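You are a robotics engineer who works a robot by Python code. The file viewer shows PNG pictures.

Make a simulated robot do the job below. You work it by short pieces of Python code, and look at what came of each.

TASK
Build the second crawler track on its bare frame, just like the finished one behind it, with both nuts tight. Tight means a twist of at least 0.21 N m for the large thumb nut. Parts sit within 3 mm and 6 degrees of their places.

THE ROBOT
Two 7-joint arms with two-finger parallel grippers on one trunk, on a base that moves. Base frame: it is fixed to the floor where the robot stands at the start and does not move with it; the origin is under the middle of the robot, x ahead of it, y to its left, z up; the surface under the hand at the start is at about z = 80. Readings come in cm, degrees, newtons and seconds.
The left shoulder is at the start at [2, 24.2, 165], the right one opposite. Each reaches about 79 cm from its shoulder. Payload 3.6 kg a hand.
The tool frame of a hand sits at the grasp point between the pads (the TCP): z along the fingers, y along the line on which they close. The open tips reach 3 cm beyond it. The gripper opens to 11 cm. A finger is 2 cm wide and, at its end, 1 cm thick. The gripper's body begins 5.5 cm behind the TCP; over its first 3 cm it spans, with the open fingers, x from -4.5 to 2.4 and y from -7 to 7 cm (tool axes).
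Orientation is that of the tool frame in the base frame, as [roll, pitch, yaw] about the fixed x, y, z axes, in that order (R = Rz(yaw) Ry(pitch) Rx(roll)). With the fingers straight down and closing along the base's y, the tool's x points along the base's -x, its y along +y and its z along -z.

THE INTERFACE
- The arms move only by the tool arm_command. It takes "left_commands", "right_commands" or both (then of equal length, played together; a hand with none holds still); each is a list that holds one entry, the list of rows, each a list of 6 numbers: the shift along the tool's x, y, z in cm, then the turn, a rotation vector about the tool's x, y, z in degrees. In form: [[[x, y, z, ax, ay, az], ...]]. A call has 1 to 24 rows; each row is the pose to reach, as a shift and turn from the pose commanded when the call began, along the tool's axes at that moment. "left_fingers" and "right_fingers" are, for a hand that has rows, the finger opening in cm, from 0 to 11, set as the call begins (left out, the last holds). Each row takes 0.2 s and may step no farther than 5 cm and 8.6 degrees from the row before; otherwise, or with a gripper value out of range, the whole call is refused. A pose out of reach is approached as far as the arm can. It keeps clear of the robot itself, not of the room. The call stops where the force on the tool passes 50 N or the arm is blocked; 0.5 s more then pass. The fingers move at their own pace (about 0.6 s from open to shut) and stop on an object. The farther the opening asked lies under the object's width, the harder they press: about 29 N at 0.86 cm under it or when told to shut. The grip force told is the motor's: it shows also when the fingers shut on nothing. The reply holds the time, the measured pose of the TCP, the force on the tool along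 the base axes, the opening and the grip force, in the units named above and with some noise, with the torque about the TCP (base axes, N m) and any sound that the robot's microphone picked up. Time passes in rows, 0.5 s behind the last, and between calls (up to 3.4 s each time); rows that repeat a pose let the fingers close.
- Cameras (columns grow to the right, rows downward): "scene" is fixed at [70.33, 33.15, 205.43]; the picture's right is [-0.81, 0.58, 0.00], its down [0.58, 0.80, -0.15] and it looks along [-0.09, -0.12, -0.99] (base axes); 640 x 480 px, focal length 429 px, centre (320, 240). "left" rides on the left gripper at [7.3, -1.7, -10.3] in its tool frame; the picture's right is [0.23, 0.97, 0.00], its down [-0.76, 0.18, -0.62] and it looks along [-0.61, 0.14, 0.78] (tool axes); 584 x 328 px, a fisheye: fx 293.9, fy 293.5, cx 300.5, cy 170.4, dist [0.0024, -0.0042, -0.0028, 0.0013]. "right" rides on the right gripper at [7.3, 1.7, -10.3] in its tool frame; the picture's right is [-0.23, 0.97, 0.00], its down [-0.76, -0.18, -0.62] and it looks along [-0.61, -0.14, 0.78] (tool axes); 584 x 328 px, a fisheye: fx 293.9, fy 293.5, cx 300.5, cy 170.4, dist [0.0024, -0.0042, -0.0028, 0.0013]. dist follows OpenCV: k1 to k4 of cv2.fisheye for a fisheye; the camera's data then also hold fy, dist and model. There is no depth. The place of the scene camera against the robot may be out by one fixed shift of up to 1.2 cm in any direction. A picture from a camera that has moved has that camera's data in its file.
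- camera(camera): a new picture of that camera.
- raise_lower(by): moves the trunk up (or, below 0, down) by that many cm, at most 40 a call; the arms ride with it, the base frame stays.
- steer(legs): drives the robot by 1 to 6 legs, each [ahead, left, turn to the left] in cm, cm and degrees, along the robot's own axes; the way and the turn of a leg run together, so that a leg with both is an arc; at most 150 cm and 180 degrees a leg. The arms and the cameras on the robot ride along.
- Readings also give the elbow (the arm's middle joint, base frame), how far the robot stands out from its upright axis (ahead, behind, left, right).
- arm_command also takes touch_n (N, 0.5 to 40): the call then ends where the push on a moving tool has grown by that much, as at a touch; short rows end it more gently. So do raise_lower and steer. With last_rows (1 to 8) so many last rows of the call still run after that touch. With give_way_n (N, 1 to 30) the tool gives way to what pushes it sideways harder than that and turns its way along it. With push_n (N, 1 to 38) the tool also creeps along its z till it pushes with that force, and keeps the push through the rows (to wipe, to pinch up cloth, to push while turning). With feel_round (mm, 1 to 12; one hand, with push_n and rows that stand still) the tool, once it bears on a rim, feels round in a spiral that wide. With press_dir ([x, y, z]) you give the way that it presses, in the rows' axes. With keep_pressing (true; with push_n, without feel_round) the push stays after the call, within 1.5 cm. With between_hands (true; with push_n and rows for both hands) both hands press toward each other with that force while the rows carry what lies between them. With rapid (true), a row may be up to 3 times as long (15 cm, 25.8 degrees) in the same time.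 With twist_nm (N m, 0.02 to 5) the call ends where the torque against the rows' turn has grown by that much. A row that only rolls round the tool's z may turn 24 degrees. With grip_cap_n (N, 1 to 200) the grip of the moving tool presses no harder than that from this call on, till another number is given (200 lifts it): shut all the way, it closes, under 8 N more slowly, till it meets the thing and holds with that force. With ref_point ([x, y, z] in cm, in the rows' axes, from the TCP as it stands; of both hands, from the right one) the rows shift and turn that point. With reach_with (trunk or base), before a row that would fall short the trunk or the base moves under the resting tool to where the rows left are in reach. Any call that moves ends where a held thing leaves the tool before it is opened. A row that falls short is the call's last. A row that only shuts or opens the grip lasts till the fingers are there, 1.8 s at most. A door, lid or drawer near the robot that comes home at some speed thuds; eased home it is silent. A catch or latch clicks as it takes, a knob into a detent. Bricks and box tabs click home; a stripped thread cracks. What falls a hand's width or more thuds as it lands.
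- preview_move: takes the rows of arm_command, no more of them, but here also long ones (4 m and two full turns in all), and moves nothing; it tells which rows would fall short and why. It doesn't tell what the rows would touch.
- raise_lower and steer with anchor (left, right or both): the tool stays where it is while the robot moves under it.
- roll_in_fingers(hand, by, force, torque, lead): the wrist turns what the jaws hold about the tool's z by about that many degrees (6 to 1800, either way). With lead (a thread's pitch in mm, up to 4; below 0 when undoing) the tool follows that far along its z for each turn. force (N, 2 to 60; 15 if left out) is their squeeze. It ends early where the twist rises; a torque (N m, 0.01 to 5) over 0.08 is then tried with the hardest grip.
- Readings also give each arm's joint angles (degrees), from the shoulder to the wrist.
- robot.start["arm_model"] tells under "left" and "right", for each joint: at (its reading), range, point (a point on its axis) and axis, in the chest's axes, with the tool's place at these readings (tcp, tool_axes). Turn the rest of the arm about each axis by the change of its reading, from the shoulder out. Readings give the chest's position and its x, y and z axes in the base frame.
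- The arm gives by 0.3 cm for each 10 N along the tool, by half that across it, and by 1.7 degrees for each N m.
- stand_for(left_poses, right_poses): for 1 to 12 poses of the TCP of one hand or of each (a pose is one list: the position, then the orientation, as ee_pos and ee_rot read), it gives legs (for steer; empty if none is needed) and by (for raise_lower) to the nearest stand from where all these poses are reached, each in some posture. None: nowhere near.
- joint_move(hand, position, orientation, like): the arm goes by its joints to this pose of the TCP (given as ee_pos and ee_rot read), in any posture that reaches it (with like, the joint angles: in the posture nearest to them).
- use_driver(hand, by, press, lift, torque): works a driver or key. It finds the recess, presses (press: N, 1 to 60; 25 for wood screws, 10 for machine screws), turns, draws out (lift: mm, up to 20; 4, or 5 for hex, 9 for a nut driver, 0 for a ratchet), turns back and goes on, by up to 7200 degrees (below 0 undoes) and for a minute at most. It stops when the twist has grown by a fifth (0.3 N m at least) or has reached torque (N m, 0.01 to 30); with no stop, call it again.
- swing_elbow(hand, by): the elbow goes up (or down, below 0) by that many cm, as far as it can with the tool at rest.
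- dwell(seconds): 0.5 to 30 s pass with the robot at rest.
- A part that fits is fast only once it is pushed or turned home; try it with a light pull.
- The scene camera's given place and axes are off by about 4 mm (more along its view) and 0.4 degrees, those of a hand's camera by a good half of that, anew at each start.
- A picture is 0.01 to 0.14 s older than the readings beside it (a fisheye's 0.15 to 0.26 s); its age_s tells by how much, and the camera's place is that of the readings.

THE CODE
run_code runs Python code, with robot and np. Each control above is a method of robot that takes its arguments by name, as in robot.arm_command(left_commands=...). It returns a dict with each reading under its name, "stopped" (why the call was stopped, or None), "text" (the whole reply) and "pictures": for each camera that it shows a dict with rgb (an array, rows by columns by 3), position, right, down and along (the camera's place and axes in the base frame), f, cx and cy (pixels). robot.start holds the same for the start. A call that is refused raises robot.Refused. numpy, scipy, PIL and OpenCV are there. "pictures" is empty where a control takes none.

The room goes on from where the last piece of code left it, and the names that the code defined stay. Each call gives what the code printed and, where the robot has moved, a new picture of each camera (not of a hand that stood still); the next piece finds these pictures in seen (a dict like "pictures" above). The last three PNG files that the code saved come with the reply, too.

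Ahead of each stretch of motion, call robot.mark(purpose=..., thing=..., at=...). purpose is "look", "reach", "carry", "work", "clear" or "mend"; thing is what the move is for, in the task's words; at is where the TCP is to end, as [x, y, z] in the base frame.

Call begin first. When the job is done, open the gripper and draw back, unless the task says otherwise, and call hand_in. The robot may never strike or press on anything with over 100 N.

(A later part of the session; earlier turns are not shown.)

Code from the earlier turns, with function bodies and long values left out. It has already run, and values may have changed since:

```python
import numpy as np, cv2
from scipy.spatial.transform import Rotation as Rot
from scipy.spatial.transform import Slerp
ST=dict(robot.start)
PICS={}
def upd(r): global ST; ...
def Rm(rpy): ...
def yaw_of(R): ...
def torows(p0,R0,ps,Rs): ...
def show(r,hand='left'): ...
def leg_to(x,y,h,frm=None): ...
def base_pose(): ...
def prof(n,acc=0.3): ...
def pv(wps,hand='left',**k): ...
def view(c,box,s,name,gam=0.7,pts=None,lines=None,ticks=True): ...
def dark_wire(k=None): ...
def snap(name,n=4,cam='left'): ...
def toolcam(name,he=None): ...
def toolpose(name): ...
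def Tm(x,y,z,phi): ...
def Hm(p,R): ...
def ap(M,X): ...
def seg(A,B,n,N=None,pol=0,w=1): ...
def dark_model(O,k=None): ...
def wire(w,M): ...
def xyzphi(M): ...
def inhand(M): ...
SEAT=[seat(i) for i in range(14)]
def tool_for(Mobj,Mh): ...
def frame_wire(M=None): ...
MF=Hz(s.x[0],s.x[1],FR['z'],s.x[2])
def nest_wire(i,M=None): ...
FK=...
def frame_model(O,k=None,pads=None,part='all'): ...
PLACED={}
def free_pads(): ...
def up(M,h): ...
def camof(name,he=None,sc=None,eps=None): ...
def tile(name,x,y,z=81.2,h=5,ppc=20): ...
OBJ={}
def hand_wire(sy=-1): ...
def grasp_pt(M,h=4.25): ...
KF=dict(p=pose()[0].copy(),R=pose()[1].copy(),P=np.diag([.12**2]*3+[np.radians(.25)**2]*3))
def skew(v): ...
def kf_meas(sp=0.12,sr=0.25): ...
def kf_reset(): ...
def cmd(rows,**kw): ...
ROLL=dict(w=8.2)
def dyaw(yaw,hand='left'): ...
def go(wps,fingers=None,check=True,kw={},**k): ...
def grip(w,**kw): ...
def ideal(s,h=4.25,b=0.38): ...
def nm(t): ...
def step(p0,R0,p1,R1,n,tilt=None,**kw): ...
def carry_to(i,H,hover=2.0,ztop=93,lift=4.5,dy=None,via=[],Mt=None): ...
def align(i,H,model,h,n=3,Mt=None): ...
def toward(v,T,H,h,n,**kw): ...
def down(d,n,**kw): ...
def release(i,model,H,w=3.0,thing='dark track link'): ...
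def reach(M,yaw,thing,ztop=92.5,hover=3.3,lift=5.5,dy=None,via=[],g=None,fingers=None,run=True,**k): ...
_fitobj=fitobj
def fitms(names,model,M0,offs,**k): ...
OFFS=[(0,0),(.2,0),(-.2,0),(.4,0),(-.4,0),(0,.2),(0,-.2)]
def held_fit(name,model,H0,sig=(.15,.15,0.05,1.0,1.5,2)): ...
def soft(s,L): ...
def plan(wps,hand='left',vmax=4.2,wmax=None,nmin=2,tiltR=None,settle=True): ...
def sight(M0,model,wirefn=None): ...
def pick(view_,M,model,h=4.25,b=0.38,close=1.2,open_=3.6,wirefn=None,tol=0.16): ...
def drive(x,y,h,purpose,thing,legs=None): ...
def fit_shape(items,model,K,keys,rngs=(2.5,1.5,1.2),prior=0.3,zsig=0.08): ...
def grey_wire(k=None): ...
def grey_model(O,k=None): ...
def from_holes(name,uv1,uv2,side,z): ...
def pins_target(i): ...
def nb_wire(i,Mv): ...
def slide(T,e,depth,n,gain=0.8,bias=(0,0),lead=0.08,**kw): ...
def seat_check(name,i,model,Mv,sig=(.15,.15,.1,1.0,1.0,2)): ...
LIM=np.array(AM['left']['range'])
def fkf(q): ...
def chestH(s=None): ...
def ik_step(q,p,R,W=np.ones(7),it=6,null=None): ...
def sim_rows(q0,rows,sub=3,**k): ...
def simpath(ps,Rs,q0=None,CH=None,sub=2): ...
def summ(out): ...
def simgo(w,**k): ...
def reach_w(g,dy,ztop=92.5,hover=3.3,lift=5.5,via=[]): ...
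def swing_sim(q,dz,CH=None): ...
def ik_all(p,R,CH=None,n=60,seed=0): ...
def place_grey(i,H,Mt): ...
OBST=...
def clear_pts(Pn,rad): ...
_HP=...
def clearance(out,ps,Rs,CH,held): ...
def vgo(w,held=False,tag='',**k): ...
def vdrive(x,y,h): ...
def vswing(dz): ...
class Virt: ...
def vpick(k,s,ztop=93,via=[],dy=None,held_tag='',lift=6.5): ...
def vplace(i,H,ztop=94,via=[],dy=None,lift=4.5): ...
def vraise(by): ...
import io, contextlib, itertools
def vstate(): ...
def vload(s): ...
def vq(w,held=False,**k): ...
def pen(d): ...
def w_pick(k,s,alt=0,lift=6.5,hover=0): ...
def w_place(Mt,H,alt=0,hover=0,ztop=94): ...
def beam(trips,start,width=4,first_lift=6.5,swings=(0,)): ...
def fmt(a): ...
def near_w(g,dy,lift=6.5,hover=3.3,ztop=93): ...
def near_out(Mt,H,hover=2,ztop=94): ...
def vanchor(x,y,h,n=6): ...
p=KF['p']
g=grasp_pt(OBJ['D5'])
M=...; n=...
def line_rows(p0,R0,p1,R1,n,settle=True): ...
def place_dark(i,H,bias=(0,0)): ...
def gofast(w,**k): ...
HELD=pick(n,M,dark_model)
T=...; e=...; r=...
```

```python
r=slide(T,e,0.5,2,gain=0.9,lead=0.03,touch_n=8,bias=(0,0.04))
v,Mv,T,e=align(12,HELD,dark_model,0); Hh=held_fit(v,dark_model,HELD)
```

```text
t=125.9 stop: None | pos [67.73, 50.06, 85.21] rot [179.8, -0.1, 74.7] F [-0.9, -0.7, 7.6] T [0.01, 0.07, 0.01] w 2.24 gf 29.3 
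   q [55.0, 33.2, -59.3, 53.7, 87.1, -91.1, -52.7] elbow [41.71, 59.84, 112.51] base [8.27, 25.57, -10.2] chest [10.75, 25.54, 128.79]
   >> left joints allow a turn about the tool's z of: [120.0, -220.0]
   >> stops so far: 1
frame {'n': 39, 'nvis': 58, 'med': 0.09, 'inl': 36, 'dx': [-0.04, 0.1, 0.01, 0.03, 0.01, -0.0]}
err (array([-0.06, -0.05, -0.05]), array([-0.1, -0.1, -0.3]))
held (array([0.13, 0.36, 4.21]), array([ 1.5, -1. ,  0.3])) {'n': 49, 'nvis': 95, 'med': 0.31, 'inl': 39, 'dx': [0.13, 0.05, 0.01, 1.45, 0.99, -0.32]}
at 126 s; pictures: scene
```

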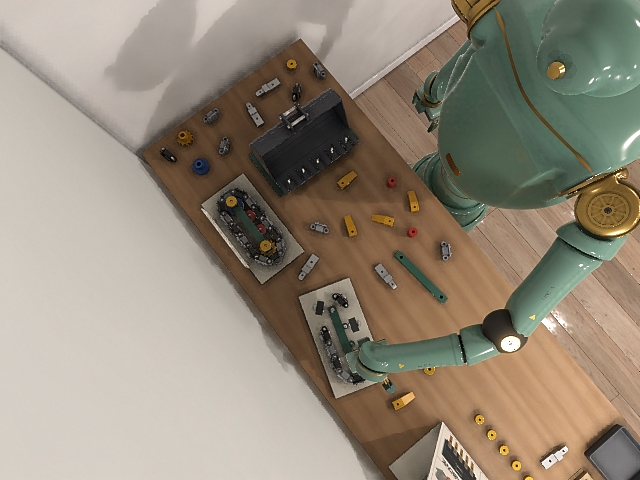

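```python
def full_model(O):
    pr,E=frame_model(O,pads=free_pads()); k=FK
    for j,(Mo,mo) in PLACED.items():
        if not isinstance(j,int): continue
        Ol=ap(np.linalg.inv(Mo),O); R=Mo[:3,:3]
        E+=[(R@x+Mo[:3,3],R@t,R@n,p,w*0.6) for x,t,n,p,w in mo(Ol)[1][::2]]
    return pr,E
def locate(name,held=None,verbose=True,rngs=(4,2,1.3)):
    oth=[(MF@Mo,mo) for Mo,mo in PLACED.values()]
    if held is not None: oth.append((Hm(*toolpose(name))@held[0],held[1]))
    M,info=_fitobj(name,lambda O:frame_model(O,pads=free_pads()),MF,sig=(.4,.4,0.1,0.12,0.12,1),others=oth,rngs=rngs[:2],thr=10)
    oth=[(M@Mo,mo) for Mo,mo in PLACED.values()]+oth[len(PLACED):]
    M2,info2=_fitobj(name,full_model,M,sig=(.3,.3,0.08,0.1,0.1,1),others=oth,rngs=(2,1.3),thr=7)
    if verbose: print('frame',info['n'],info['inl'],info['dx'][:3],'| with links',info2['n'],info2['inl'],info2['med'],info2['dx'][:3])
    return M2
def pick(view_,M,model,h=4.25,b=0.38,close=1.2,open_=3.6,wirefn=None,tol=0.2):
    p0,R0=toolpose(view_); s=np.sign((R0.T@M[:3,1])[1]); H=ideal(s,h,b)
    Mu=Tm(*M[:3,3],xyzphi(M)[3]); p1,R1=tool_for(Mu,H)
    step(p0+0.45*(KF['p']-p0),R0,p1,R1,4,left_fingers=open_)
    for it in range(2):
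        n=nm('g'); snap(n); Ht=Hm(*toolpose(n))
        M2,info=fitms(n,model,Mu,OFFS,sig=(.3,.3,0.08,.2,.2,3),rngs=(3,2,1.2)); H2=np.linalg.inv(Ht)@M2
        o,rv=inhand(H2); print('before closing',o,rv,info['n'],info['med'],info['inl'])
        if (abs(o[0])<tol and abs(o[1]-H[1,3])<0.4 and abs(rv[2])<3) or it: break
        p0,R0=toolpose(n); p1,R1=tool_for(Tm(*M2[:3,3],xyzphi(M2)[3]),H); step(p0,R0,p0+0.65*(p1-p0),R1,1)
    r=grip(close); n=nm('h'); snap(n)
    H0=H.copy(); H0[0,3]=H2[0,3]; H0[2,3]=H2[2,3]
    H3=held_fit(n,model,H0)
    view(toolcam(n),(240,50,370,190),4,'a.png',gam=0.55,lines=wire((wirefn or dark_wire)(),H3))
    H0[:3,3]=H3[:3,3]; print('HELD',inhand(H0))
    return H0
def place_grey(i,H,Mt):
    v,Mv,T,e=align(i,H,grey_model,0,Mt=Mt)
    slide(T,e,e[0][2]-2.9,2,gain=0.7,bias=(0,-0.02),lead=0.3)
    v,Mv,T,e=align(i,H,grey_model,0,Mt=Mt)
    if np.linalg.norm(e[0][:2])>0.17:
        slide(T,e,max(0.05,e[0][2]-2.7),1,gain=0.7,lead=0.03); v,Mv,T,e=align(i,H,grey_model,0,Mt=Mt)
    if np.linalg.norm(e[0][:2])<=0.17:
        r=slide(T,e,e[0][2]+0.22,9,gain=0.75,lead=0.1,touch_n=7)
        v,Mv,T,e=align(i,H,grey_model,0,Mt=Mt)
    view(camof(v),(220,20,400,200),4,'b.png',gam=0.55,lines=nb_wire(i,Mv))
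    return v,Mv,T,e
def show(r,hand='left'):
    print('t=%.1f'%r['time'],'stop:',(r['stopped'] or '')[:60],'| pos',r[hand+'_ee_pos'],'rot',r[hand+'_ee_rot'],'F',r[hand+'_force'],'T',r[hand+'_torque'],'w',r[hand+'_gripper_width'],'gf',r[hand+'_grip_force'],'q',[round(a) for a in r[hand+'_joint angles']],'el',[round(a) for a in r[hand+'_elbow']])
    known=('time','left_','right_','trunk travel','robot x','stands out','chest','left joints allow','stops so far','stopped in row')
    for l in r['text'].split('\n'):
        if not l.startswith(known): print('   >>',l)
release(12,dark_model,HELD)
g=grasp_pt(OBJ['G2']); dy=dyaw(xyzphi(OBJ['G2'])[3]-90); w=near_w(g,dy,lift=5.5,ztop=91.5); print(summ(simgo(w)))
robot.mark(purpose='reach',thing='grey track link',at=list(g.round(1)))
r=go(w)
n,M,info=sight(OBJ['G2'],grey_model,grey_wire)
if info['inl']>80:
    HELD=pick(n,M,grey_model,wirefn=grey_wire)
    Mt=pins_target(13); w,pt=near_out(MF@Mt,HELD,hover=4.3,ztop=93); print(summ(simgo(w)),pv(w))
```

```text
t=126.9 stop:  | pos [67.77, 50.04, 85.18] rot [179.9, -0.1, 74.7] F [0.0, -0.8, 0.7] T [0.02, -0.02, 0.0] w 2.97 gf 0.0 q [55, 33, -59, 54, 87, -91, -53] el [42, 60, 112]
seat 12 [-0.02 -0.04 -0.02] [ 0.3 -0.2  1.1] 71 0.35 51
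end q [28, 52, -78, 136, 68, -108, 4] elbow [30, 70, 109] | margin [94, 57, 69, 8, 69, 56, 121] err 0.0 minElbowZ 109 maxdq 12 n 14
t=130.1 stop:  | pos [31.92, 41.05, 87.25] rot [179.9, -0.4, 59.4] F [-0.2, 0.1, -0.3] T [0.05, 0.02, 0.0] w 2.97 gf 0.1 q [29, 52, -78, 136, 68, -108, 5] el [31, 70, 109]
   rows 14 innov [ 0.12  0.02 -0.08  0.29 -0.29  0.29]
seen [ 32.2   40.8   79.82 148.88] {'n': 127, 'nvis': 152, 'med': 0.24, 'inl': 108, 'dx': [-0.0, -0.1, 0.04, 0.03, -0.01, -0.24]}
t=131.5 stop:  | pos [31.74, 41.04, 83.84] rot [180.0, -0.3, 58.9] F [-0.6, -0.3, -0.1] T [0.03, -0.04, -0.03] w 3.55 gf 0.1 q [26, 50, -79, 130, 62, -102, 0] el [30, 69, 108]
before closing [-0.08  0.39  4.12] [ 0.  -0.3  0.1] 119 0.24 108
t=132.1 stop:  | pos [31.77, 41.06, 83.82] rot [-179.9, 0.2, 58.9] F [-0.1, -0.6, -0.1] T [0.01, -0.02, -0.01] w 2.29 gf 28.8 q [26, 51, -79, 130, 62, -101, -1] el [30, 69, 109]
held (array([-0.09,  0.44,  4.08]), array([ 0.2, -0.3,  0.1])) {'n': 111, 'nvis': 140, 'med': 0.22, 'inl': 97, 'dx': [-0.12, -0.06, 0.04, 0.15, 0.28, -0.14]}
HELD (array([-0.09,  0.44,  4.08]), array([0., 0., 0.]))
pins [[-2.01, -0.02], [2.07, 0.06]] apart 4.08
end q [60, 36, -59, 50, 92, -96, -85] elbow [43, 61, 115] | margin [93, 59, 68, 9, 67, 59, 87] err 0.0 minElbowZ 109 maxdq 14 n 14 (14, 'every row is in reach')
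at 132 s; pictures: scene, left, c.png, a.png
```

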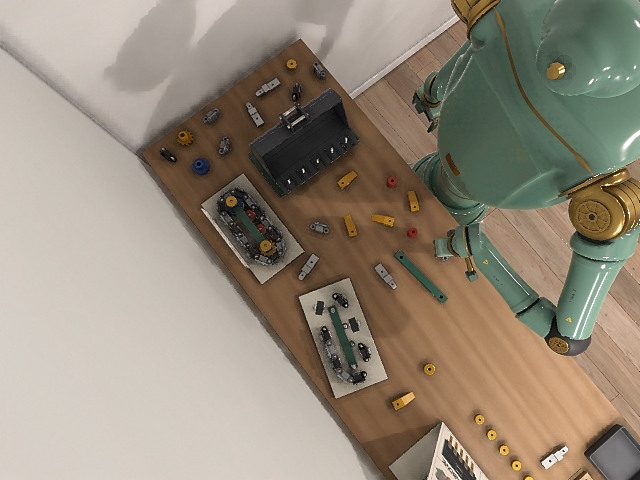

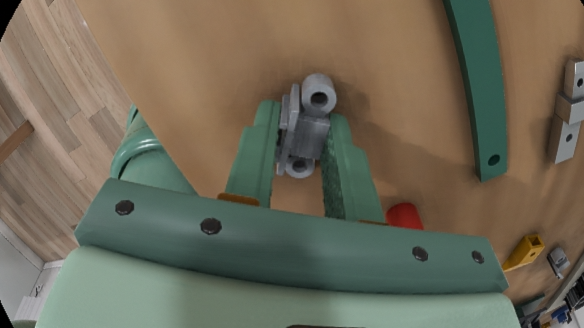

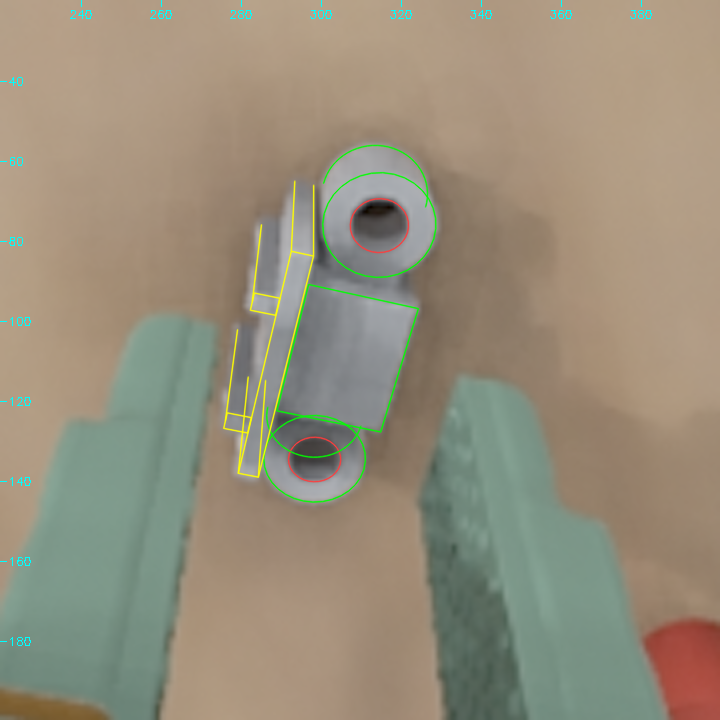

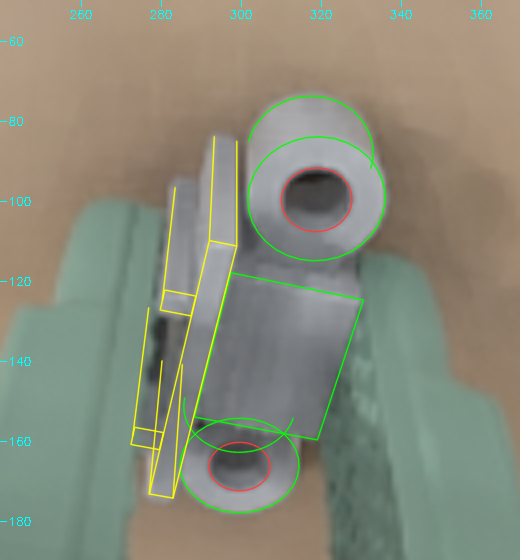

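```python
def refit_nb(v,i,H,Mv):
    for j in ((i-1)%14,(i+1)%14):
        oth=[(Mv@Mo,mo) for jj,(Mo,mo) in PLACED.items() if jj!=j]+[(Hm(*toolpose(v))@H,grey_model)]
        try: M,info=_fitobj(v,dark_model,Mv@PLACED[j][0],sig=(.06,.06,.04,.4,.4,1.0),others=oth,rngs=(2,1.3))
        except Exception as ex: print('nb',j,'not seen'); continue
        print('nb',j,info)
        if info['inl']>=25: PLACED[j]=(np.linalg.inv(Mv)@M,dark_model)
def set_grey(i,H):
    v=nm('p'); snap(v); Mv=locate(v,(H,grey_model)); refit_nb(v,i,H,Mv); Mt=pins_target(i)
    return place_grey(i,H,Mt)+(Mt,)
robot.mark(purpose='carry',thing='grey track link',at=list(pt.round(1)))
r=go(w)
v,Mv,T,e,Mt=set_grey(13,HELD)
```

```text
t=135.2 stop:  | pos [69.69, 54.13, 89.36] rot [179.9, 0.1, 46.4] F [-0.4, -0.7, -0.2] T [-0.02, 0.0, -0.02] w 2.29 gf 29.2 q [60, 36, -59, 51, 92, -96, -85] el [43, 61, 114]
   rows 14 innov [-0.23  0.12 -0.06 -0.14 -0.    0.25]
frame 58 51 [0.16, 0.1, -0.09] | with links 250 194 0.26 [-0.05, 0.01, -0.01]
nb 12 {'n': 14, 'nvis': 19, 'med': 0.29, 'inl': 10, 'dx': [-0.06, 0.02, 0.03, -0.06, -0.04, 0.3]}
nb 0 {'n': 72, 'nvis': 98, 'med': 0.32, 'inl': 57, 'dx': [-0.0, -0.06, 0.05, -0.0, -0.05, -0.45]}
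pins [[-2.01, -0.02], [2.03, 0.04]] apart 4.04
frame 60 52 [0.17, 0.1, -0.09] | with links 260 205 0.26 [-0.06, 0.01, -0.01]
err (array([0.  , 0.08, 4.34]), array([-0.1,  0.1,  0.6]))
t=136.2 stop:  | pos [69.81, 54.16, 87.67] rot [-180.0, 0.1, 45.9] F [0.4, -0.4, -0.3] T [0.0, 0.0, 0.0] w 2.29 gf 29.2 q [59, 35, -59, 48, 90, -93, -88] el [42, 60, 114]
frame 46 40 [0.1, 0.13, -0.14] | with links 230 184 0.31 [-0.09, -0.01, -0.02]
err (array([0.02, 0.06, 2.73]), array([-0.,  0.,  0.]))
t=138.6 stop:  | pos [69.88, 54.14, 85.12] rot [179.9, 0.2, 45.7] F [-4.4, -1.6, 2.5] T [-0.01, 0.13, -0.02] w 2.29 gf 28.7 q [59, 31, -58, 39, 88, -88, -94] el [43, 58, 113]
frame 42 40 [0.15, 0.14, 0.05] | with links 185 144 0.37 [-0.03, 0.08, 0.08]
err (array([-0.04, -0.1 , -0.1 ]), array([-0. ,  0.3,  0.3]))
at 139 s; pictures: scene, left, b.png
```

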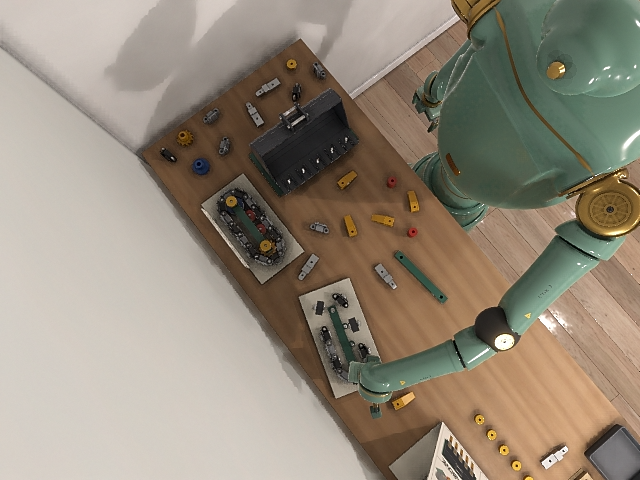

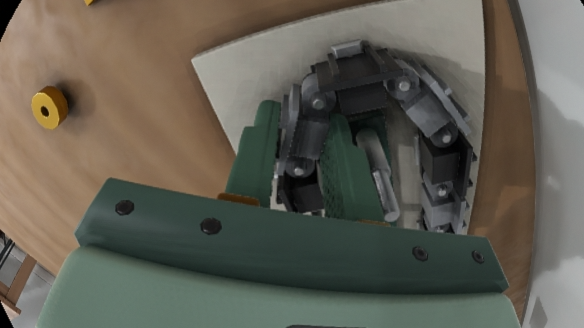

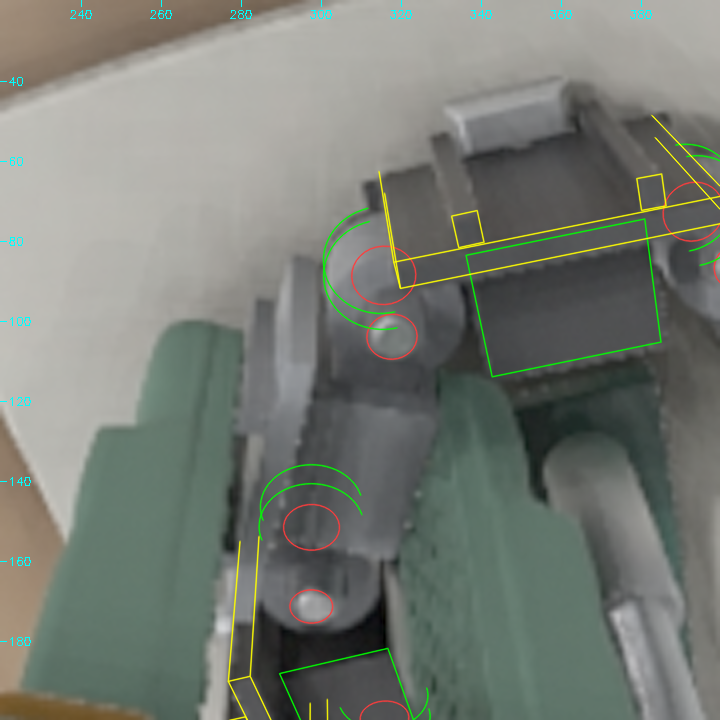

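```python
release(13,grey_model,HELD,thing='grey track link')
def scene_now(name='Sn',n=4):
    ims=[robot.camera(camera='scene')['pictures']['scene'] for i in range(n)]; c=dict(ims[0]); c['rgb']=np.mean([p['rgb'].astype(float) for p in ims],0); PICS[name]=c; return c
def plate_edges(O):
    k=FK; E=[]
    E+=seg([k['pu0'],k['pv0'],0],[k['pu1'],k['pv0'],0],30,[0,-1,0],-1)+seg([k['pu0'],k['pv1'],0],[k['pu1'],k['pv1'],0],30,[0,1,0],-1)+seg([k['pu0'],k['pv0'],0],[k['pu0'],k['pv1'],0],18,[-1,0,0],-1)
    return [],E
scene_now()
for n_ in ('S0','Sn'): print(n_,_fitobj(n_,plate_edges,MF,sig=(1,1,.01,.01,.01,3),rngs=(2,1),thr=10)[1])
def far_w(g,dy,lift=6.5,hover=3.3):
    p=KF['p']; head=[[p[0],p[1],max(p[2]+lift,93),0]] if lift else []
    if g[0]<55: return head+[[(p[0]+g[0])/2+4,(p[1]-5)/2+4,102,dy*.3],[g[0]+6,-5,106.5,dy*.7],[g[0],min(g[1]+1,-20),106.5,dy],[g[0],g[1],99,dy],[g[0],g[1],g[2]+hover,dy]]
    return head+[[69.5,min(p[1]-5,20),96,dy*.15],[70,-12,96,dy*.85],[g[0],g[1]+0.5,93,dy],[g[0],g[1],g[2]+hover,dy]]
def far_back(Mt,H,hover=2,ztop=94,alt=0):
    pt,Rt=tool_for(Mt,H); dy=dyaw(yaw_of(Rt)); dy-=alt*360*np.sign(dy); p=KF['p']
    if p[0]<55: head=[[p[0],p[1],99,0],[p[0],min(p[1]+1,-20),106.5,0],[p[0]+6,-5,106.5,dy*.25]]
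    else: head=[[p[0],p[1]+0.5,93,0],[70,-12,96,dy*.12],[69.5,12,96,dy*.6]]
    d=pt-np.array(head[-1][:3]); d[2]=0; d/=np.linalg.norm(d)
    return head+[[*(pt-6*d)[:2],ztop+0.5,dy*.96],[pt[0],pt[1],ztop-1.5,dy],[pt[0],pt[1],pt[2]+hover,dy]],pt
with Virt():
    s00=vstate()
    for by,st in [(0,(9.3,0,-38)),(0,(9.5,-4,-40)),(-4,(9.5,-4,-40)),(0,(9.5,-4,-30))]:
        vload(s00); print('=====',by,st)
        p=KF['p']; vq([[p[0],p[1],92,0],[p[0]-1,p[1]+1,95,0],[56,62,99,0]])
        if by: vraise(by)
        vdrive(*st); s1=vstate()
        for s in (1,-1):
            vload(s1); g=grasp_pt(OBJ['D6']); dy=dyaw(xyzphi(OBJ['D6'])[3]+90*s); a=vq(far_w(g,dy,lift=0,hover=0)); print('D6',s,round(dy),fmt(a),a['clk'])
            a=vq(far_back(MF@SEAT[10],ideal(s),hover=0)[0],True); print('   place',fmt(a),a['clk'])
```

```text
t=140.1 stop:  | pos [69.91, 54.12, 85.07] rot [179.9, 0.1, 45.7] F [-0.2, 0.6, 0.5] T [-0.02, -0.01, -0.05] w 2.97 gf 0.1 q [58, 31, -58, 40, 88, -88, -94] el [43, 58, 113]
seat 13 [ 0.03 -0.06  0.05] [0.7 0.1 0.7] 95 0.23 78
S0 {'n': 78, 'nvis': 78, 'med': 0.11, 'inl': 78, 'dx': [0.0, 0.02, 0.0, 0.0, 0.0, 0.09]}
Sn {'n': 76, 'nvis': 78, 'med': 0.13, 'inl': 76, 'dx': [-0.01, 0.01, 0.0, 0.0, 0.0, 0.05]}
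===== 0 (9.3, 0, -38)
  drive -> tool [68.5 10.  99. ] 18 shoulder [ 28.1  16.6 128.6]
D6 1 -154 n26 mg1(j7) err0.0 cl2.0 q[65, 7, -101, 82, 88, -86, -171] el[50, 1, 113] dq55 q6 152 {'arm:bucket': 3.9, 'arm:brk': 3.2, 'hand:bucket': 2.0}
   place n26 mg0(j4) err31.6 cl2.0 q[-55, 85, 35, 134, 98, -96, -172] el[48, 41, 126] dq128 q6 104 {'hand:bucket': 2.0, 'hand:brk': 3.4}
D6 -1 26 n19 mg8(j4) err0.0 cl0.0 q[48, 7, -78, 82, 78, -106, 6] el[46, 4, 107] dq14 q6 127 {'arm:bucket': 3.5, 'arm:brk': 1.7, 'hand:bucket': 0.0, 'hand:brk': 0.0}
   place n26 mg2(j4) err0.0 cl0.0 q[38, 92, -95, 72, 131, -41, -92] el[48, 41, 127] dq13 q6 130 {'arm:brk': 2.6, 'hand:bucket': 0.0, 'hand:brk': 0.0}
===== 0 (9.5, -4, -40)
  drive -> tool [69.   3.9 99. ] 16 shoulder [ 28.9  11.9 128.6]
D6 1 -152 n26 mg1(j7) err0.0 cl0.5 q[37, 14, -68, 94, 74, -116, -171] el[46, 4, 103] dq20 q6 150 {'arm:bucket': 2.6, 'arm:brk': 0.5, 'hand:bucket': 2.0}
   place n26 mg1(j7) err40.6 cl1.1 q[38, 94, -56, 142, 100, -90, -171] el[50, 35, 129] dq20 q6 141 {'arm:bucket': 3.3, 'arm:brk': 1.1, 'hand:bucket': 2.0, 'hand:brk': 3.4}
D6 -1 28 n19 mg2(j4) err0.0 cl0.0 q[43, 16, -75, 94, 77, -110, 11] el[48, 3, 105] dq16 q6 129 {'arm:bucket': 3.1, 'arm:brk': 1.1, 'hand:bucket': 0.0, 'hand:brk': 0.0}
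   place n26 mg1(j4) err2.6 cl0.0 q[37, 92, -102, 65, 151, -39, -112] el[49, 36, 127] dq21 q6 133 {'arm:brk': 1.9, 'hand:bucket': 0.0, 'hand:brk': 0.0}
===== -4 (9.5, -4, -40)
  drive -> tool [69.   3.9 95. ] 16 shoulder [ 29.4  10.8 124.5]
D6 1 -152 n26 mg1(j4) err1.0 cl-2.1 q[22, 3, -44, 103, 73, -146, -169] el[37, 4, 95] dq16 q6 159 {'arm:bucket': -2.1, 'arm:bucketF': 2.6, 'arm:brk': -0.2, 'hand:bucket': 2.0}
   place n26 mg1(j7) err27.0 cl-1.6 q[-31, 48, 52, 127, 134, -158, -171] el[38, 36, 108] dq52 q6 158 {'arm:bucket': -1.6, 'arm:bucketF': 2.6, 'arm:brk': -0.7, 'hand:bucket': 2.0, 'hand:brk': 3.4}
D6 -1 28 n19 mg1(j4) err1.9 cl-0.2 q[48, 18, -76, 103, 85, -118, 20] el[50, 3, 102] dq16 q6 129 {'arm:bucket': 2.1, 'arm:brk': -0.2, 'hand:bucket': 0.0, 'hand:brk': 0.0}
   place n26 mg2(j4) err5.0 cl0.0 q[46, 100, -105, 71, 145, -43, -107] el[48, 36, 126] dq26 q6 132 {'arm:bucket': 2.9, 'arm:brk': 0.6, 'hand:bucket': 0.0, 'hand:brk': 0.0}
===== 0 (9.5, -4, -30)
  drive -> tool [66.7 14.1 99. ] 26 shoulder [ 25.8  15.1 128.6]
D6 1 -162 n27 mg2(j7) err4.4 cl2.0 q[64, 6, -101, 88, 86, -91, -170] el[49, 2, 112] dq58 q6 154 {'arm:bucket': 3.9, 'arm:brk': 3.7, 'hand:bucket': 2.0}
   place n26 mg0(j7) err26.6 cl2.0 q[-12, 51, 28, 123, 129, -160, -171] el[36, 38, 110] dq63 q6 160 {'hand:bucket': 2.0, 'hand:brk': 3.4}
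D6 -1 18 n19 mg9(j4) err0.0 cl0.0 q[48, 5, -81, 84, 78, -107, 4] el[45, 4, 106] dq13 q6 127 {'arm:bucket': 3.4, 'arm:brk': 1.8, 'hand:bucket': 0.0, 'hand:brk': 0.0}
   place n26 mg4(j4) err0.0 cl0.0 q[31, 84, -74, 63, 124, -54, -91] el[44, 40, 123] dq11 q6 130 {'arm:brk': 2.6, 'hand:bucket': 0.0, 'hand:brk': 0.0}
at 140 s; pictures: scene, left
```

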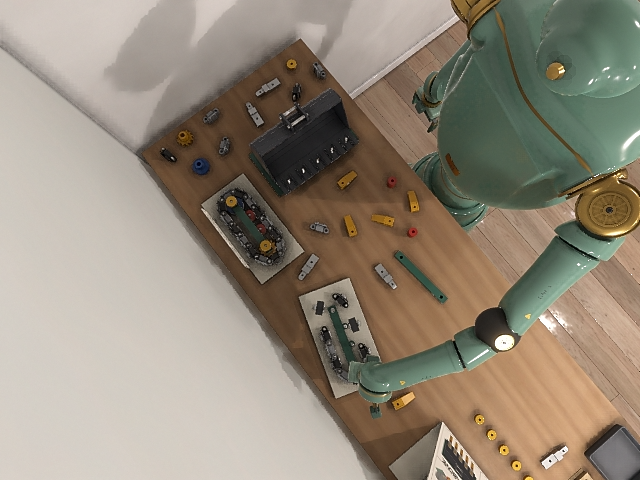

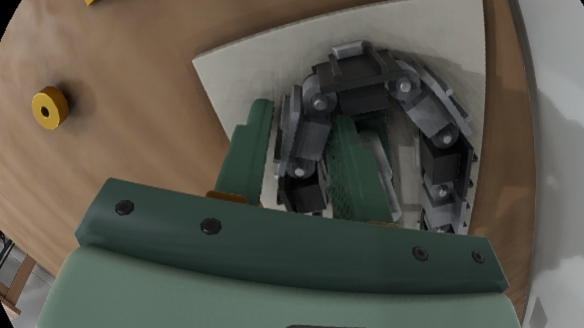

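```python
_clearance=clearance
def clearance(out,ps,Rs,CH,held):
    best=_clearance(out,ps,Rs,CH,held); Ci=np.linalg.inv(CH); m=99; m2=99
    for o,p,R in zip(out,ps,Rs):
        el,wr=o[2],o[3]; t=np.linspace(0,1,6)[:,None]; Pn=ap(Ci,np.r_[el+(wr-el)*t,_HP@R.T+p]); rad=np.r_[[5.0]*6,np.zeros(len(_HP))]
        dxy=(np.hypot(Pn[:,0]/14,Pn[:,1]/17.5)-1)*15; dz=np.maximum(0,-42-Pn[:,2]); m=min(m,(np.hypot(np.maximum(dxy,0),dz)+np.minimum(dxy,0)*(dz==0)-rad).min())
        C=_HP[-20:-12]@R.T+p; u=(el-wr)/np.linalg.norm(el-wr); s=np.clip((C-wr)@u,0,29); m2=min(m2,np.linalg.norm(C-wr-s[:,None]*u,axis=1).min()-4.0)
    if m<4: best['chest']=round(float(m),1)
    if m2<0.5: best['cam']=round(float(m2)+1.5,1)
    return best
out=[]
with Virt():
    s00=vstate()
    for by in (0,5):
      for st in [(9.2,4,-40),(9.3,0,-38),(9.5,-4,-30),(9.3,0,-20),(9.5,-4,-45),(9.1,6,-50),(9.4,-2,-55)]:
        vload(s00); p=KF['p']; vq([[p[0],p[1],92,0],[p[0]-1,p[1]+1,95,0],[56,58,99,30]])
        with contextlib.redirect_stdout(io.StringIO()):
            if by: vraise(by)
            vdrive(*st)
        s1=vstate()
        for sw in (0,8):
          for alt in (0,1):
            vload(s1)
            with contextlib.redirect_stdout(io.StringIO()):
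                if sw: vswing(sw)
            g=grasp_pt(OBJ['D6']); dy=dyaw(xyzphi(OBJ['D6'])[3]+90); dy=dy%360-360*alt; a=vq(far_w(g,dy,lift=0,hover=0))
            if a['err']>0.5: continue
            b=vq(far_back(MF@SEAT[10],ideal(1),hover=0)[0],True)
            out.append((pen(a)+pen(b),by,st,sw,round(dy),fmt(a),a['clk'],fmt(b),b['clk']))
for o in sorted(out,key=lambda t:t[0])[:8]: print(round(o[0]),*o[1:7],'\n      ',*o[7:])
```

```text
145 0 (9.3, 0, -20) 0 158 n27 mg0(j2) err0.0 cl2.0 q[80, -23, -130, 60, 113, -63, 166] el[42, -1, 120] dq18 q6 117 {'arm:bucket': 3.9, 'hand:bucket': 2.0} 
       n26 mg0(j2) err0.0 cl2.0 q[88, 64, -140, 63, 133, -49, 93] el[45, 42, 125] dq11 q6 69 {'hand:bucket': 2.0, 'hand:brk': 3.4}
146 0 (9.3, 0, -20) 8 158 n27 mg0(j2) err0.0 cl2.0 q[80, -23, -130, 60, 113, -63, 166] el[42, -1, 120] dq13 q6 81 {'arm:bucket': 3.9, 'hand:bucket': 2.0} 
       n26 mg0(j2) err0.0 cl2.0 q[88, 64, -139, 63, 133, -49, 94] el[45, 42, 125] dq11 q6 69 {'hand:bucket': 2.0, 'hand:brk': 3.4}
185 5 (9.3, 0, -20) 8 158 n27 mg0(j2) err0.0 cl2.0 q[67, -23, -126, 47, 105, -65, 159] el[39, 0, 120] dq13 q6 80 {'arm:bucket': 3.9, 'hand:bucket': 2.0} 
       n26 mg0(j3) err0.8 cl2.0 q[71, 57, -130, 47, 143, -48, 84] el[46, 39, 125] dq14 q6 69 {'hand:bucket': 2.0, 'hand:brk': 3.4}
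193 5 (9.3, 0, -20) 0 158 n27 mg1(j2) err0.0 cl2.0 q[67, -22, -126, 47, 105, -65, 159] el[39, 0, 120] dq24 q6 116 {'arm:bucket': 3.9, 'hand:bucket': 2.0} 
       n26 mg0(j3) err0.8 cl2.0 q[71, 57, -130, 47, 142, -48, 84] el[46, 39, 125] dq14 q6 70 {'hand:bucket': 2.0, 'hand:brk': 3.4}
531 5 (9.2, 4, -40) 8 178 n29 mg0(j7) err0.0 cl2.0 q[81, -15, -146, 61, 120, -45, 168] el[44, -6, 125] dq18 q6 80 {'arm:bucket': 3.9, 'hand:bucket': 2.0} 
       n26 mg0(j3) err7.4 cl2.0 q[72, 82, -140, 68, 142, -30, 81] el[51, 40, 129] dq27 q6 82 {'hand:bucket': 2.0, 'hand:brk': 3.4}
581 5 (9.2, 4, -40) 0 178 n29 mg0(j3) err0.0 cl2.0 q[82, -15, -147, 61, 121, -44, 168] el[43, -6, 125] dq30 q6 115 {'arm:bucket': 3.9, 'hand:bucket': 2.0} 
       n26 mg0(j3) err8.2 cl2.0 q[75, 81, -145, 68, 145, -30, 80] el[52, 40, 129] dq23 q6 80 {'hand:bucket': 2.0, 'hand:brk': 3.4}
783 0 (9.2, 4, -40) 8 178 n29 mg0(j7) err0.0 cl2.0 q[93, -16, -147, 72, 124, -43, 172] el[45, -7, 126] dq12 q6 83 {'arm:bucket': 3.9, 'hand:bucket': 2.0} 
       n26 mg0(j7) err7.4 cl2.0 q[-42, 61, 28, 79, 95, -78, 112] el[40, 47, 117] dq192 q6 96 {'hand:bucket': 2.0, 'hand:brk': 3.4}
1572 0 (9.3, 0, -38) 8 -184 n30 mg1(j7) err0.0 cl2.0 q[68, 7, -105, 82, 89, -83, -171] el[50, 0, 114] dq9 q6 98 {'arm:bucket': 3.9, 'arm:brk': 3.5, 'hand:bucket': 2.0} 
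       n26 mg1(j7) err26.8 cl2.0 q[-24, 49, 36, 128, 124, -152, -170] el[38, 40, 111] dq65 q6 152 {'hand:bucket': 2.0, 'hand:brk': 3.4}
at 140 s; pictures: none, as the robot has not moved
```

```python
TILT=[0.0]
def Rdown(yaw): return Rm([180,0,yaw])@Rm([0,TILT[0],0])
def ideal(s,h=4.25,b=0.38):
    M=np.eye(4); M[:3,:3]=np.diag([-s,s,-1.]); M[:3,3]=[0,-s*b,h]
    return Hm([0,0,2.35],Rm([0,-TILT[0],0]))@Hm([0,0,-2.35],np.eye(3))@M
OBST['bucket']=([32.5,-15.3,79],[61.5,-8,96]); OBST['bback']=([32.5,-16.7,79],[61.5,-8,92]); OBST['brk']=([43.5,-16.0,79],[51,-9,98.2])
def far_w(g,dy,lift=6.5,hover=3.3):
    p=KF['p']; head=[[p[0],p[1],max(p[2]+lift,93),0]] if lift else []
    if g[0]<55: return head+[[(p[0]+g[0])/2+4,(p[1]-5)/2+4,103,dy*.3],[g[0]+6,-5,106,dy*.7],[g[0],g[1]-1,106,dy],[g[0],g[1]-1,97,dy],[g[0],g[1]-0.5*(hover>0),g[2]+hover,dy]]
    return head+[[69.5,min(p[1]-5,20),96,dy*.15],[70,-12,96,dy*.85],[g[0],g[1]+0.5,93,dy],[g[0],g[1],g[2]+hover,dy]]
def far_back(Mt,H,hover=2,ztop=94,alt=0):
    pt,Rt=tool_for(Mt,H); dy=dyaw(yaw_of(Rt)); dy-=alt*360*np.sign(dy); p=KF['p']
    if p[0]<55: head=[[p[0],p[1]-0.6,88,0],[p[0],p[1]-1,98,0],[p[0],p[1]-1,106.5,0],[p[0]+6,-5,106.5,dy*.25]]
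    else: head=[[p[0],p[1]+0.5,93,0],[70,-12,96,dy*.12],[69.5,12,96,dy*.6]]
    d=pt-np.array(head[-1][:3]); d[2]=0; d/=np.linalg.norm(d)
    return head+[[*(pt-6*d)[:2],ztop+0.5,dy*.96],[pt[0],pt[1],ztop-1.5,dy],[pt[0],pt[1],pt[2]+hover,dy]],pt
out=[]
with Virt():
    s00=vstate()
    for by in (0,):
      for st in [(9.2,4,-40),(9.3,0,-38),(9.5,-4,-30),(9.3,0,-20),(9.3,0,-28),(9.2,3,-30),(9.1,6,-35)]:
        vload(s00); TILT[0]=0; p=KF['p']; vq([[p[0],p[1],92,0],[p[0]-1,p[1]+1,95,0],[58,56,99,20]])
        with contextlib.redirect_stdout(io.StringIO()):
            if by: vraise(by)
            vdrive(*st)
        s1=vstate(); TILT[0]=11
        for sw in (0,6):
            vload(s1)
            with contextlib.redirect_stdout(io.StringIO()):
                if sw: vswing(sw)
            g,Rg=tool_for(OBJ['D6'],ideal(-1)); dy=dyaw(yaw_of(Rg)); a=vq(far_w(g,dy,lift=0,hover=0))
            if a['err']>0.5: continue
            b=vq(far_back(MF@SEAT[10],ideal(-1),hover=0)[0],True)
            out.append((pen(a)+pen(b),by,st,sw,round(dy),fmt(a),a['clk'],fmt(b),b['clk']))
TILT[0]=0
for o in sorted(out,key=lambda t:t[0])[:8]: print(round(o[0]),*o[1:7],'\n      ',*o[7:])
```

```text
56 0 (9.3, 0, -28) 6 -4 n19 mg9(j2) err0.0 cl1.7 q[70, -14, -113, 63, 97, -90, 5] el[43, -2, 115] dq10 q6 103 {'hand:bucket': 1.7, 'hand:brk': 2.0, 'hand:bback': 2.9} 
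       n27 mg9(j2) err0.0 cl1.9 q[78, 80, -123, 77, 98, -52, -59] el[45, 43, 125] dq10 q6 108 {'hand:bucket': 1.9, 'hand:brk': 2.1, 'hand:bback': 3.1}
82 0 (9.5, -4, -30) 6 -2 n19 mg9(j4) err0.0 cl1.7 q[71, -5, -113, 78, 94, -92, 14] el[47, -3, 115] dq10 q6 103 {'hand:bucket': 1.7, 'hand:brk': 2.0, 'hand:bback': 2.9} 
       n27 mg4(j4) err0.0 cl1.9 q[83, 84, -133, 73, 105, -46, -70] el[46, 39, 126] dq11 q6 107 {'hand:bucket': 1.9, 'hand:brk': 2.1, 'hand:bback': 3.1}
87 0 (9.2, 4, -40) 6 8 n19 mg13(j4) err0.0 cl1.7 q[71, -7, -110, 64, 98, -90, 10] el[46, -3, 116] dq11 q6 104 {'hand:bucket': 1.7, 'hand:brk': 2.0, 'hand:bback': 2.9} 
       n27 mg3(j3) err0.0 cl1.9 q[98, 97, -144, 87, 91, -50, -51] el[47, 45, 126] dq10 q6 108 {'hand:bucket': 1.9, 'hand:brk': 2.1, 'hand:bback': 3.1}
93 0 (9.2, 3, -30) 6 -2 n20 mg5(j2) err0.0 cl1.7 q[69, -18, -112, 53, 99, -89, 0] el[41, -1, 115] dq11 q6 104 {'hand:bucket': 1.7, 'hand:brk': 2.0, 'hand:bback': 2.9} 
       n27 mg5(j2) err0.0 cl1.9 q[79, 82, -123, 82, 95, -53, -52] el[46, 45, 125] dq10 q6 108 {'hand:bucket': 1.9, 'hand:brk': 2.1, 'hand:bback': 3.1}
94 0 (9.1, 6, -35) 6 3 n20 mg5(j2) err0.0 cl1.7 q[69, -18, -111, 47, 101, -89, -1] el[41, -1, 115] dq11 q6 104 {'hand:bucket': 1.7, 'hand:brk': 2.0, 'hand:bback': 2.9} 
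       n27 mg5(j2) err0.0 cl1.9 q[83, 87, -129, 87, 91, -52, -46] el[48, 47, 126] dq11 q6 109 {'hand:bucket': 1.9, 'hand:brk': 2.1, 'hand:bback': 3.1}
98 0 (9.3, 0, -38) 6 6 n19 mg9(j4) err0.0 cl1.7 q[71, -2, -111, 75, 96, -92, 15] el[48, -4, 115] dq11 q6 103 {'hand:bucket': 1.7, 'hand:brk': 2.0, 'hand:bback': 2.9} 
       n27 mg1(j4) err0.0 cl1.9 q[95, 95, -143, 81, 96, -47, -61] el[47, 42, 126] dq11 q6 107 {'hand:bucket': 1.9, 'hand:brk': 2.1, 'hand:bback': 3.1}
103 0 (9.3, 0, -28) 0 -4 n19 mg12(j2) err0.0 cl1.4 q[55, -11, -90, 63, 81, -109, 4] el[41, 1, 110] dq11 q6 129 {'hand:bucket': 1.7, 'hand:brk': 2.0, 'hand:bback': 2.9, 'cam': 1.4} 
       n27 mg10(j4) err0.0 cl0.6 q[36, 81, -73, 77, 93, -60, -58] el[43, 44, 123] dq10 q6 137 {'hand:bucket': 1.9, 'hand:brk': 2.1, 'hand:bback': 3.1, 'cam': 0.6}
109 0 (9.2, 3, -30) 0 -2 n20 mg7(j2) err0.0 cl1.5 q[56, -16, -89, 53, 81, -105, 0] el[40, 1, 111] dq11 q6 129 {'hand:bucket': 1.7, 'hand:brk': 2.0, 'hand:bback': 2.9, 'cam': 1.5} 
       n27 mg8(j2) err0.0 cl0.6 q[36, 82, -73, 82, 91, -60, -51] el[45, 46, 123] dq10 q6 137 {'hand:bucket': 1.9, 'hand:brk': 2.1, 'hand:bback': 3.1, 'cam': 0.6}
at 140 s; pictures: none, as the robot has not moved
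```

```python
def legs_via(*pts):
    b=base_pose(); L=[]
    for q in pts: L.append(leg_to(*q,frm=b)); b=np.array(q,float)
    return L
p=KF['p'].copy()
robot.mark(purpose='clear',thing='grey track link',at=[59,54,100])
r=go([[p[0],p[1],92,0],[p[0]-1,p[1],96,0],[59,54,100,15]],settle=False)
r=drive(9.2,0,-28,'reach','dark track link behind the bucket',legs=legs_via((8.3,13,-19),(9.2,0,-28)))
print(r['robot x, y, heading'],r['chest position'],r['right_ee_pos'],r['right_force'])
TILT[0]=11
g,Rg=tool_for(OBJ['D6'],ideal(-1)); dy=dyaw(yaw_of(Rg))
with Virt():
    for sw in (0,4,7,10):
        s1=vstate()
        if sw: vswing(sw)
        a=vq(far_w(g,dy,lift=0,hover=0)); print(sw,fmt(a),a['clk']); b=vq(far_back(MF@SEAT[10],ideal(-1),hover=0)[0],True); print('   ',fmt(b),b['clk']); vload(s1)
```

```text
t=142.1 stop:  | pos [59.18, 53.84, 99.74] rot [-179.6, -0.2, 61.0] F [-0.1, 0.2, 0.0] T [-0.01, 0.01, 0.02] w 2.97 gf 0.0 q [58, 60, -59, 99, 109, -111, -39] el [36, 72, 119]
   rows 8 innov [ 0.18 -0.16 -0.26  0.37  0.25  0.1 ]
t=144.5 stop:  | pos [66.37, 10.67, 99.86] rot [-179.6, -0.3, 42.8] F [1.4, -0.1, -0.7] T [0.05, 0.03, 0.0] w 2.97 gf 0.1 q [58, 60, -59, 99, 109, -111, -39] el [50, 35, 119]
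[9.09, 0.22, -28.2] [11.57, -1.28, 128.71] [-5.76, -23.55, 61.31] [-0.2, -0.4, 0.3]
0 n19 mg13(j2) err0.0 cl1.5 q[55, -10, -90, 64, 82, -109, 5] el[42, 1, 110] dq11 q6 128 {'hand:bucket': 1.7, 'hand:brk': 2.0, 'hand:bback': 2.9, 'cam': 1.5}
    n27 mg9(j4) err0.0 cl0.7 q[39, 81, -76, 76, 95, -59, -59] el[43, 44, 123] dq10 q6 135 {'hand:bucket': 1.9, 'hand:brk': 2.1, 'hand:bback': 3.1, 'cam': 0.7}
  swing 4.2 [ 75.  63. -82.  99. 110. -99. -43.]
4 n19 mg12(j2) err0.0 cl1.7 q[64, -11, -104, 64, 91, -98, 6] el[43, -1, 113] dq10 q6 113 {'hand:bucket': 1.7, 'hand:brk': 2.0, 'hand:bback': 2.9}
    n27 mg9(j4) err0.0 cl1.9 q[64, 81, -106, 76, 98, -54, -60] el[45, 43, 124] dq9 q6 118 {'hand:bucket': 1.9, 'hand:brk': 2.1, 'hand:bback': 3.1}
  swing 7.1 [  88.   63. -100.   99.  112.  -90.  -45.]
7 n19 mg9(j2) err0.0 cl1.7 q[72, -14, -115, 64, 99, -88, 5] el[44, -2, 116] dq10 q6 101 {'hand:bucket': 1.7, 'hand:brk': 2.0, 'hand:bback': 2.9}
    n27 mg9(j4) err0.0 cl1.9 q[82, 80, -128, 76, 100, -50, -61] el[46, 42, 125] dq10 q6 104 {'hand:bucket': 1.9, 'hand:brk': 2.1, 'hand:bback': 3.1}
  swing 10.2 [ 101.   61. -118.   99.  114.  -81.  -49.]
10 n19 mg6(j2) err0.0 cl1.7 q[78, -17, -126, 64, 107, -78, 3] el[43, -4, 119] dq10 q6 89 {'hand:bucket': 1.7, 'hand:brk': 2.0, 'hand:bback': 2.9}
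    n27 mg0(j3) err0.0 cl1.9 q[95, 77, -147, 76, 104, -45, -62] el[47, 41, 126] dq14 q6 92 {'hand:bucket': 1.9, 'hand:brk': 2.1, 'hand:bback': 3.1}
at 145 s; pictures: scene, right, left
```

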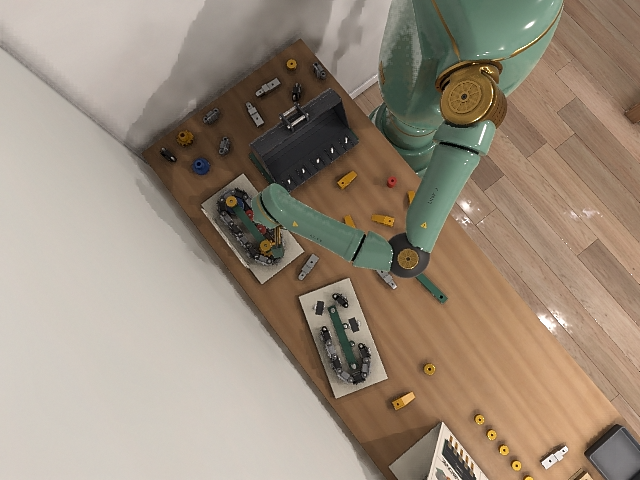

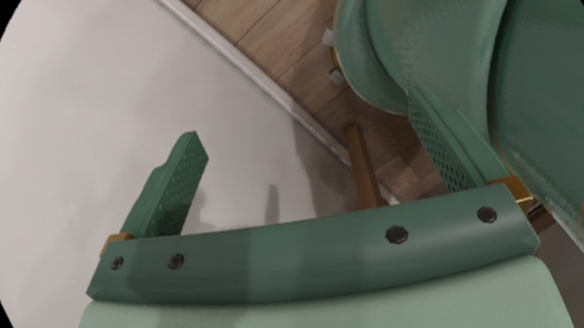

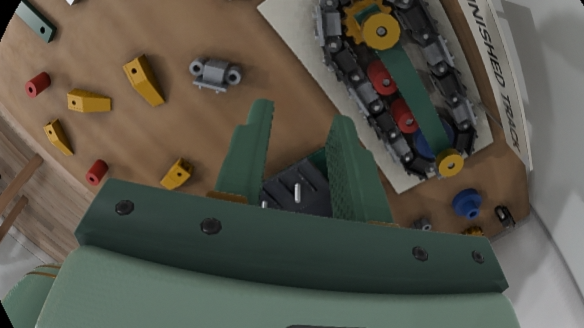

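```python
snap('v_model')
def pv_multi(wlist):
    with Virt():
        p0,R0=KF['p'].copy(),KF['R'].copy(); PS=[];RS=[]
        for wf in wlist:
            _,_,ps,Rs=plan(wf(),settle=False); PS+=list(ps); RS+=Rs; KF['p'],KF['R']=ps[-1].copy(),Rs[-1]
    idx=np.unique(np.round(np.linspace(0,len(PS)-1,24)).astype(int))
    return robot.preview_move(left_commands=[torows(p0,R0,[PS[i] for i in idx],[RS[i] for i in idx])])['text']
t=pv_multi([lambda:far_w(g,dy,lift=0,hover=0),lambda:far_back(MF@SEAT[10],ideal(-1),hover=0)[0]]); print(t)
robot.mark(purpose='reach',thing='dark track link behind the bucket',at=list(g.round(1)))
if not t.startswith('every'):
    r=upd(robot.swing_elbow(hand='left',by=5)); show(r)
w=far_w(g,dy,lift=0,hover=4.0); r=go(w,fingers=3.6)
n,M,info=sight(OBJ['D6'],dark_model)
```

```text
every row is in reach
t=148.6 stop:  | pos [38.63, -24.85, 88.03] rot [-180.0, -10.8, 43.7] F [-0.2, 0.5, 0.8] T [0.05, -0.01, 0.01] w 3.59 gf 0.1 q [61, -9, -91, 70, 90, -114, 11] el [43, 0, 112]
   rows 19 innov [ 0.05  0.03 -0.08 -0.14  0.14 -0.02]
seen [ 38.85 -24.97  79.83 131.97] {'n': 92, 'nvis': 107, 'med': 0.39, 'inl': 58, 'dx': [-0.26, -0.24, -0.07, 0.03, -0.04, -1.75]}
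at 149 s; pictures: scene, left, c.png
```

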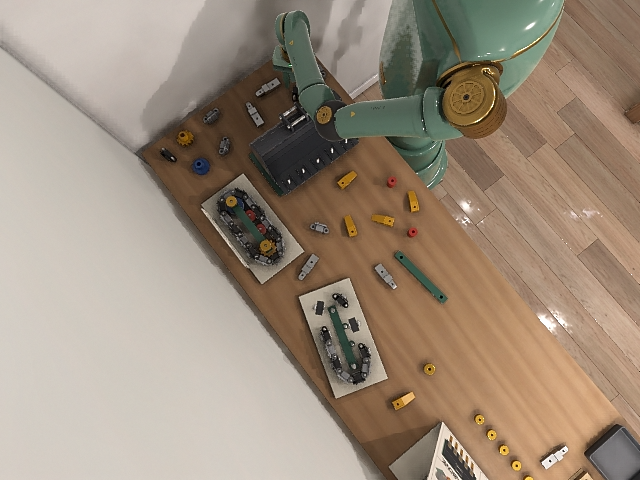

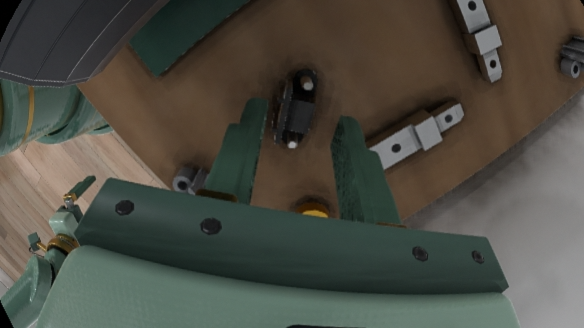

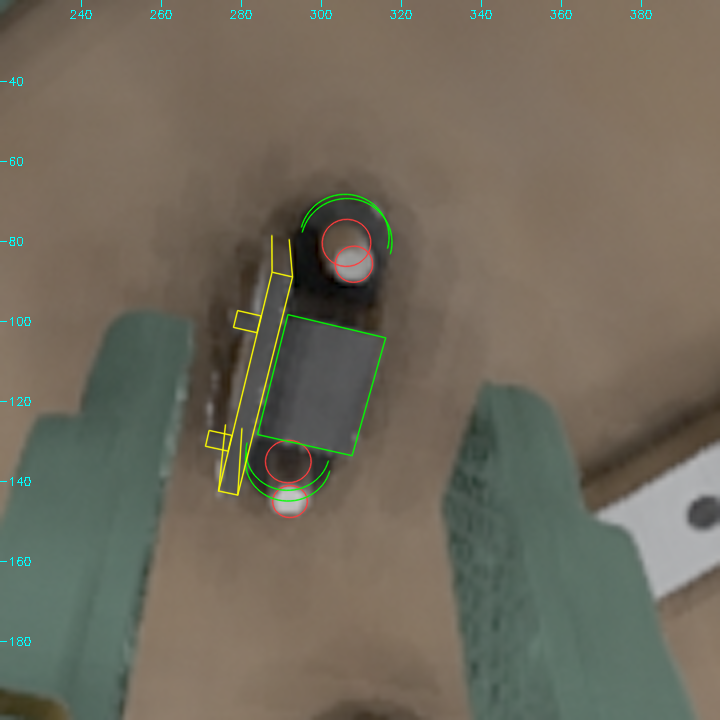

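```python
def inhand(M):
    s=np.sign(M[1,1]); I=ideal(s); return (M[:3,3]-[I[0,3],0,0]).round(2),Rot.from_matrix(M[:3,:3]@I[:3,:3].T).as_rotvec(degrees=True).round(1)
HELD=pick(n,M,dark_model,h=4.3)
w,pt=far_back(MF@SEAT[10],HELD,hover=4.0); print(pv(w))
with Virt(): a=vq(w,True); print(fmt(a),a['clk'])
```

```text
t=150.0 stop:  | pos [38.29, -24.98, 84.11] rot [-179.9, -10.8, 41.9] F [0.1, -0.3, -0.3] T [-0.03, -0.01, -0.01] w 3.59 gf 0.0 q [57, -12, -92, 62, 83, -107, 3] el [41, 0, 110]
before closing [-0.07  0.36  4.33] [ 0.1  0.2 -0.4] 72 0.38 56
t=150.6 stop:  | pos [38.29, -25.01, 84.16] rot [-179.9, -10.8, 41.9] F [-0.4, -0.2, -0.1] T [-0.02, 0.0, 0.01] w 2.29 gf 28.8 q [57, -12, -92, 62, 83, -107, 3] el [41, 0, 110]
held (array([-0.09,  0.43,  4.34]), array([0.3, 1. , 0.5])) {'n': 68, 'nvis': 97, 'med': 0.33, 'inl': 52, 'dx': [0.08, -0.05, -0.01, 0.33, -0.97, -0.4]}
HELD (array([-0.09,  0.43,  4.34]), array([0., 0., 0.]))
(27, 'every row is in reach')
n26 mg9(j4) err0.0 cl1.0 q[46, 87, -79, 83, 97, -64, -57] el[43, 45, 126] dq10 q6 133 {'hand:bucket': 2.6, 'hand:brk': 2.6, 'hand:bback': 3.6, 'cam': 1.0}
at 151 s; pictures: scene, left, a.png
```

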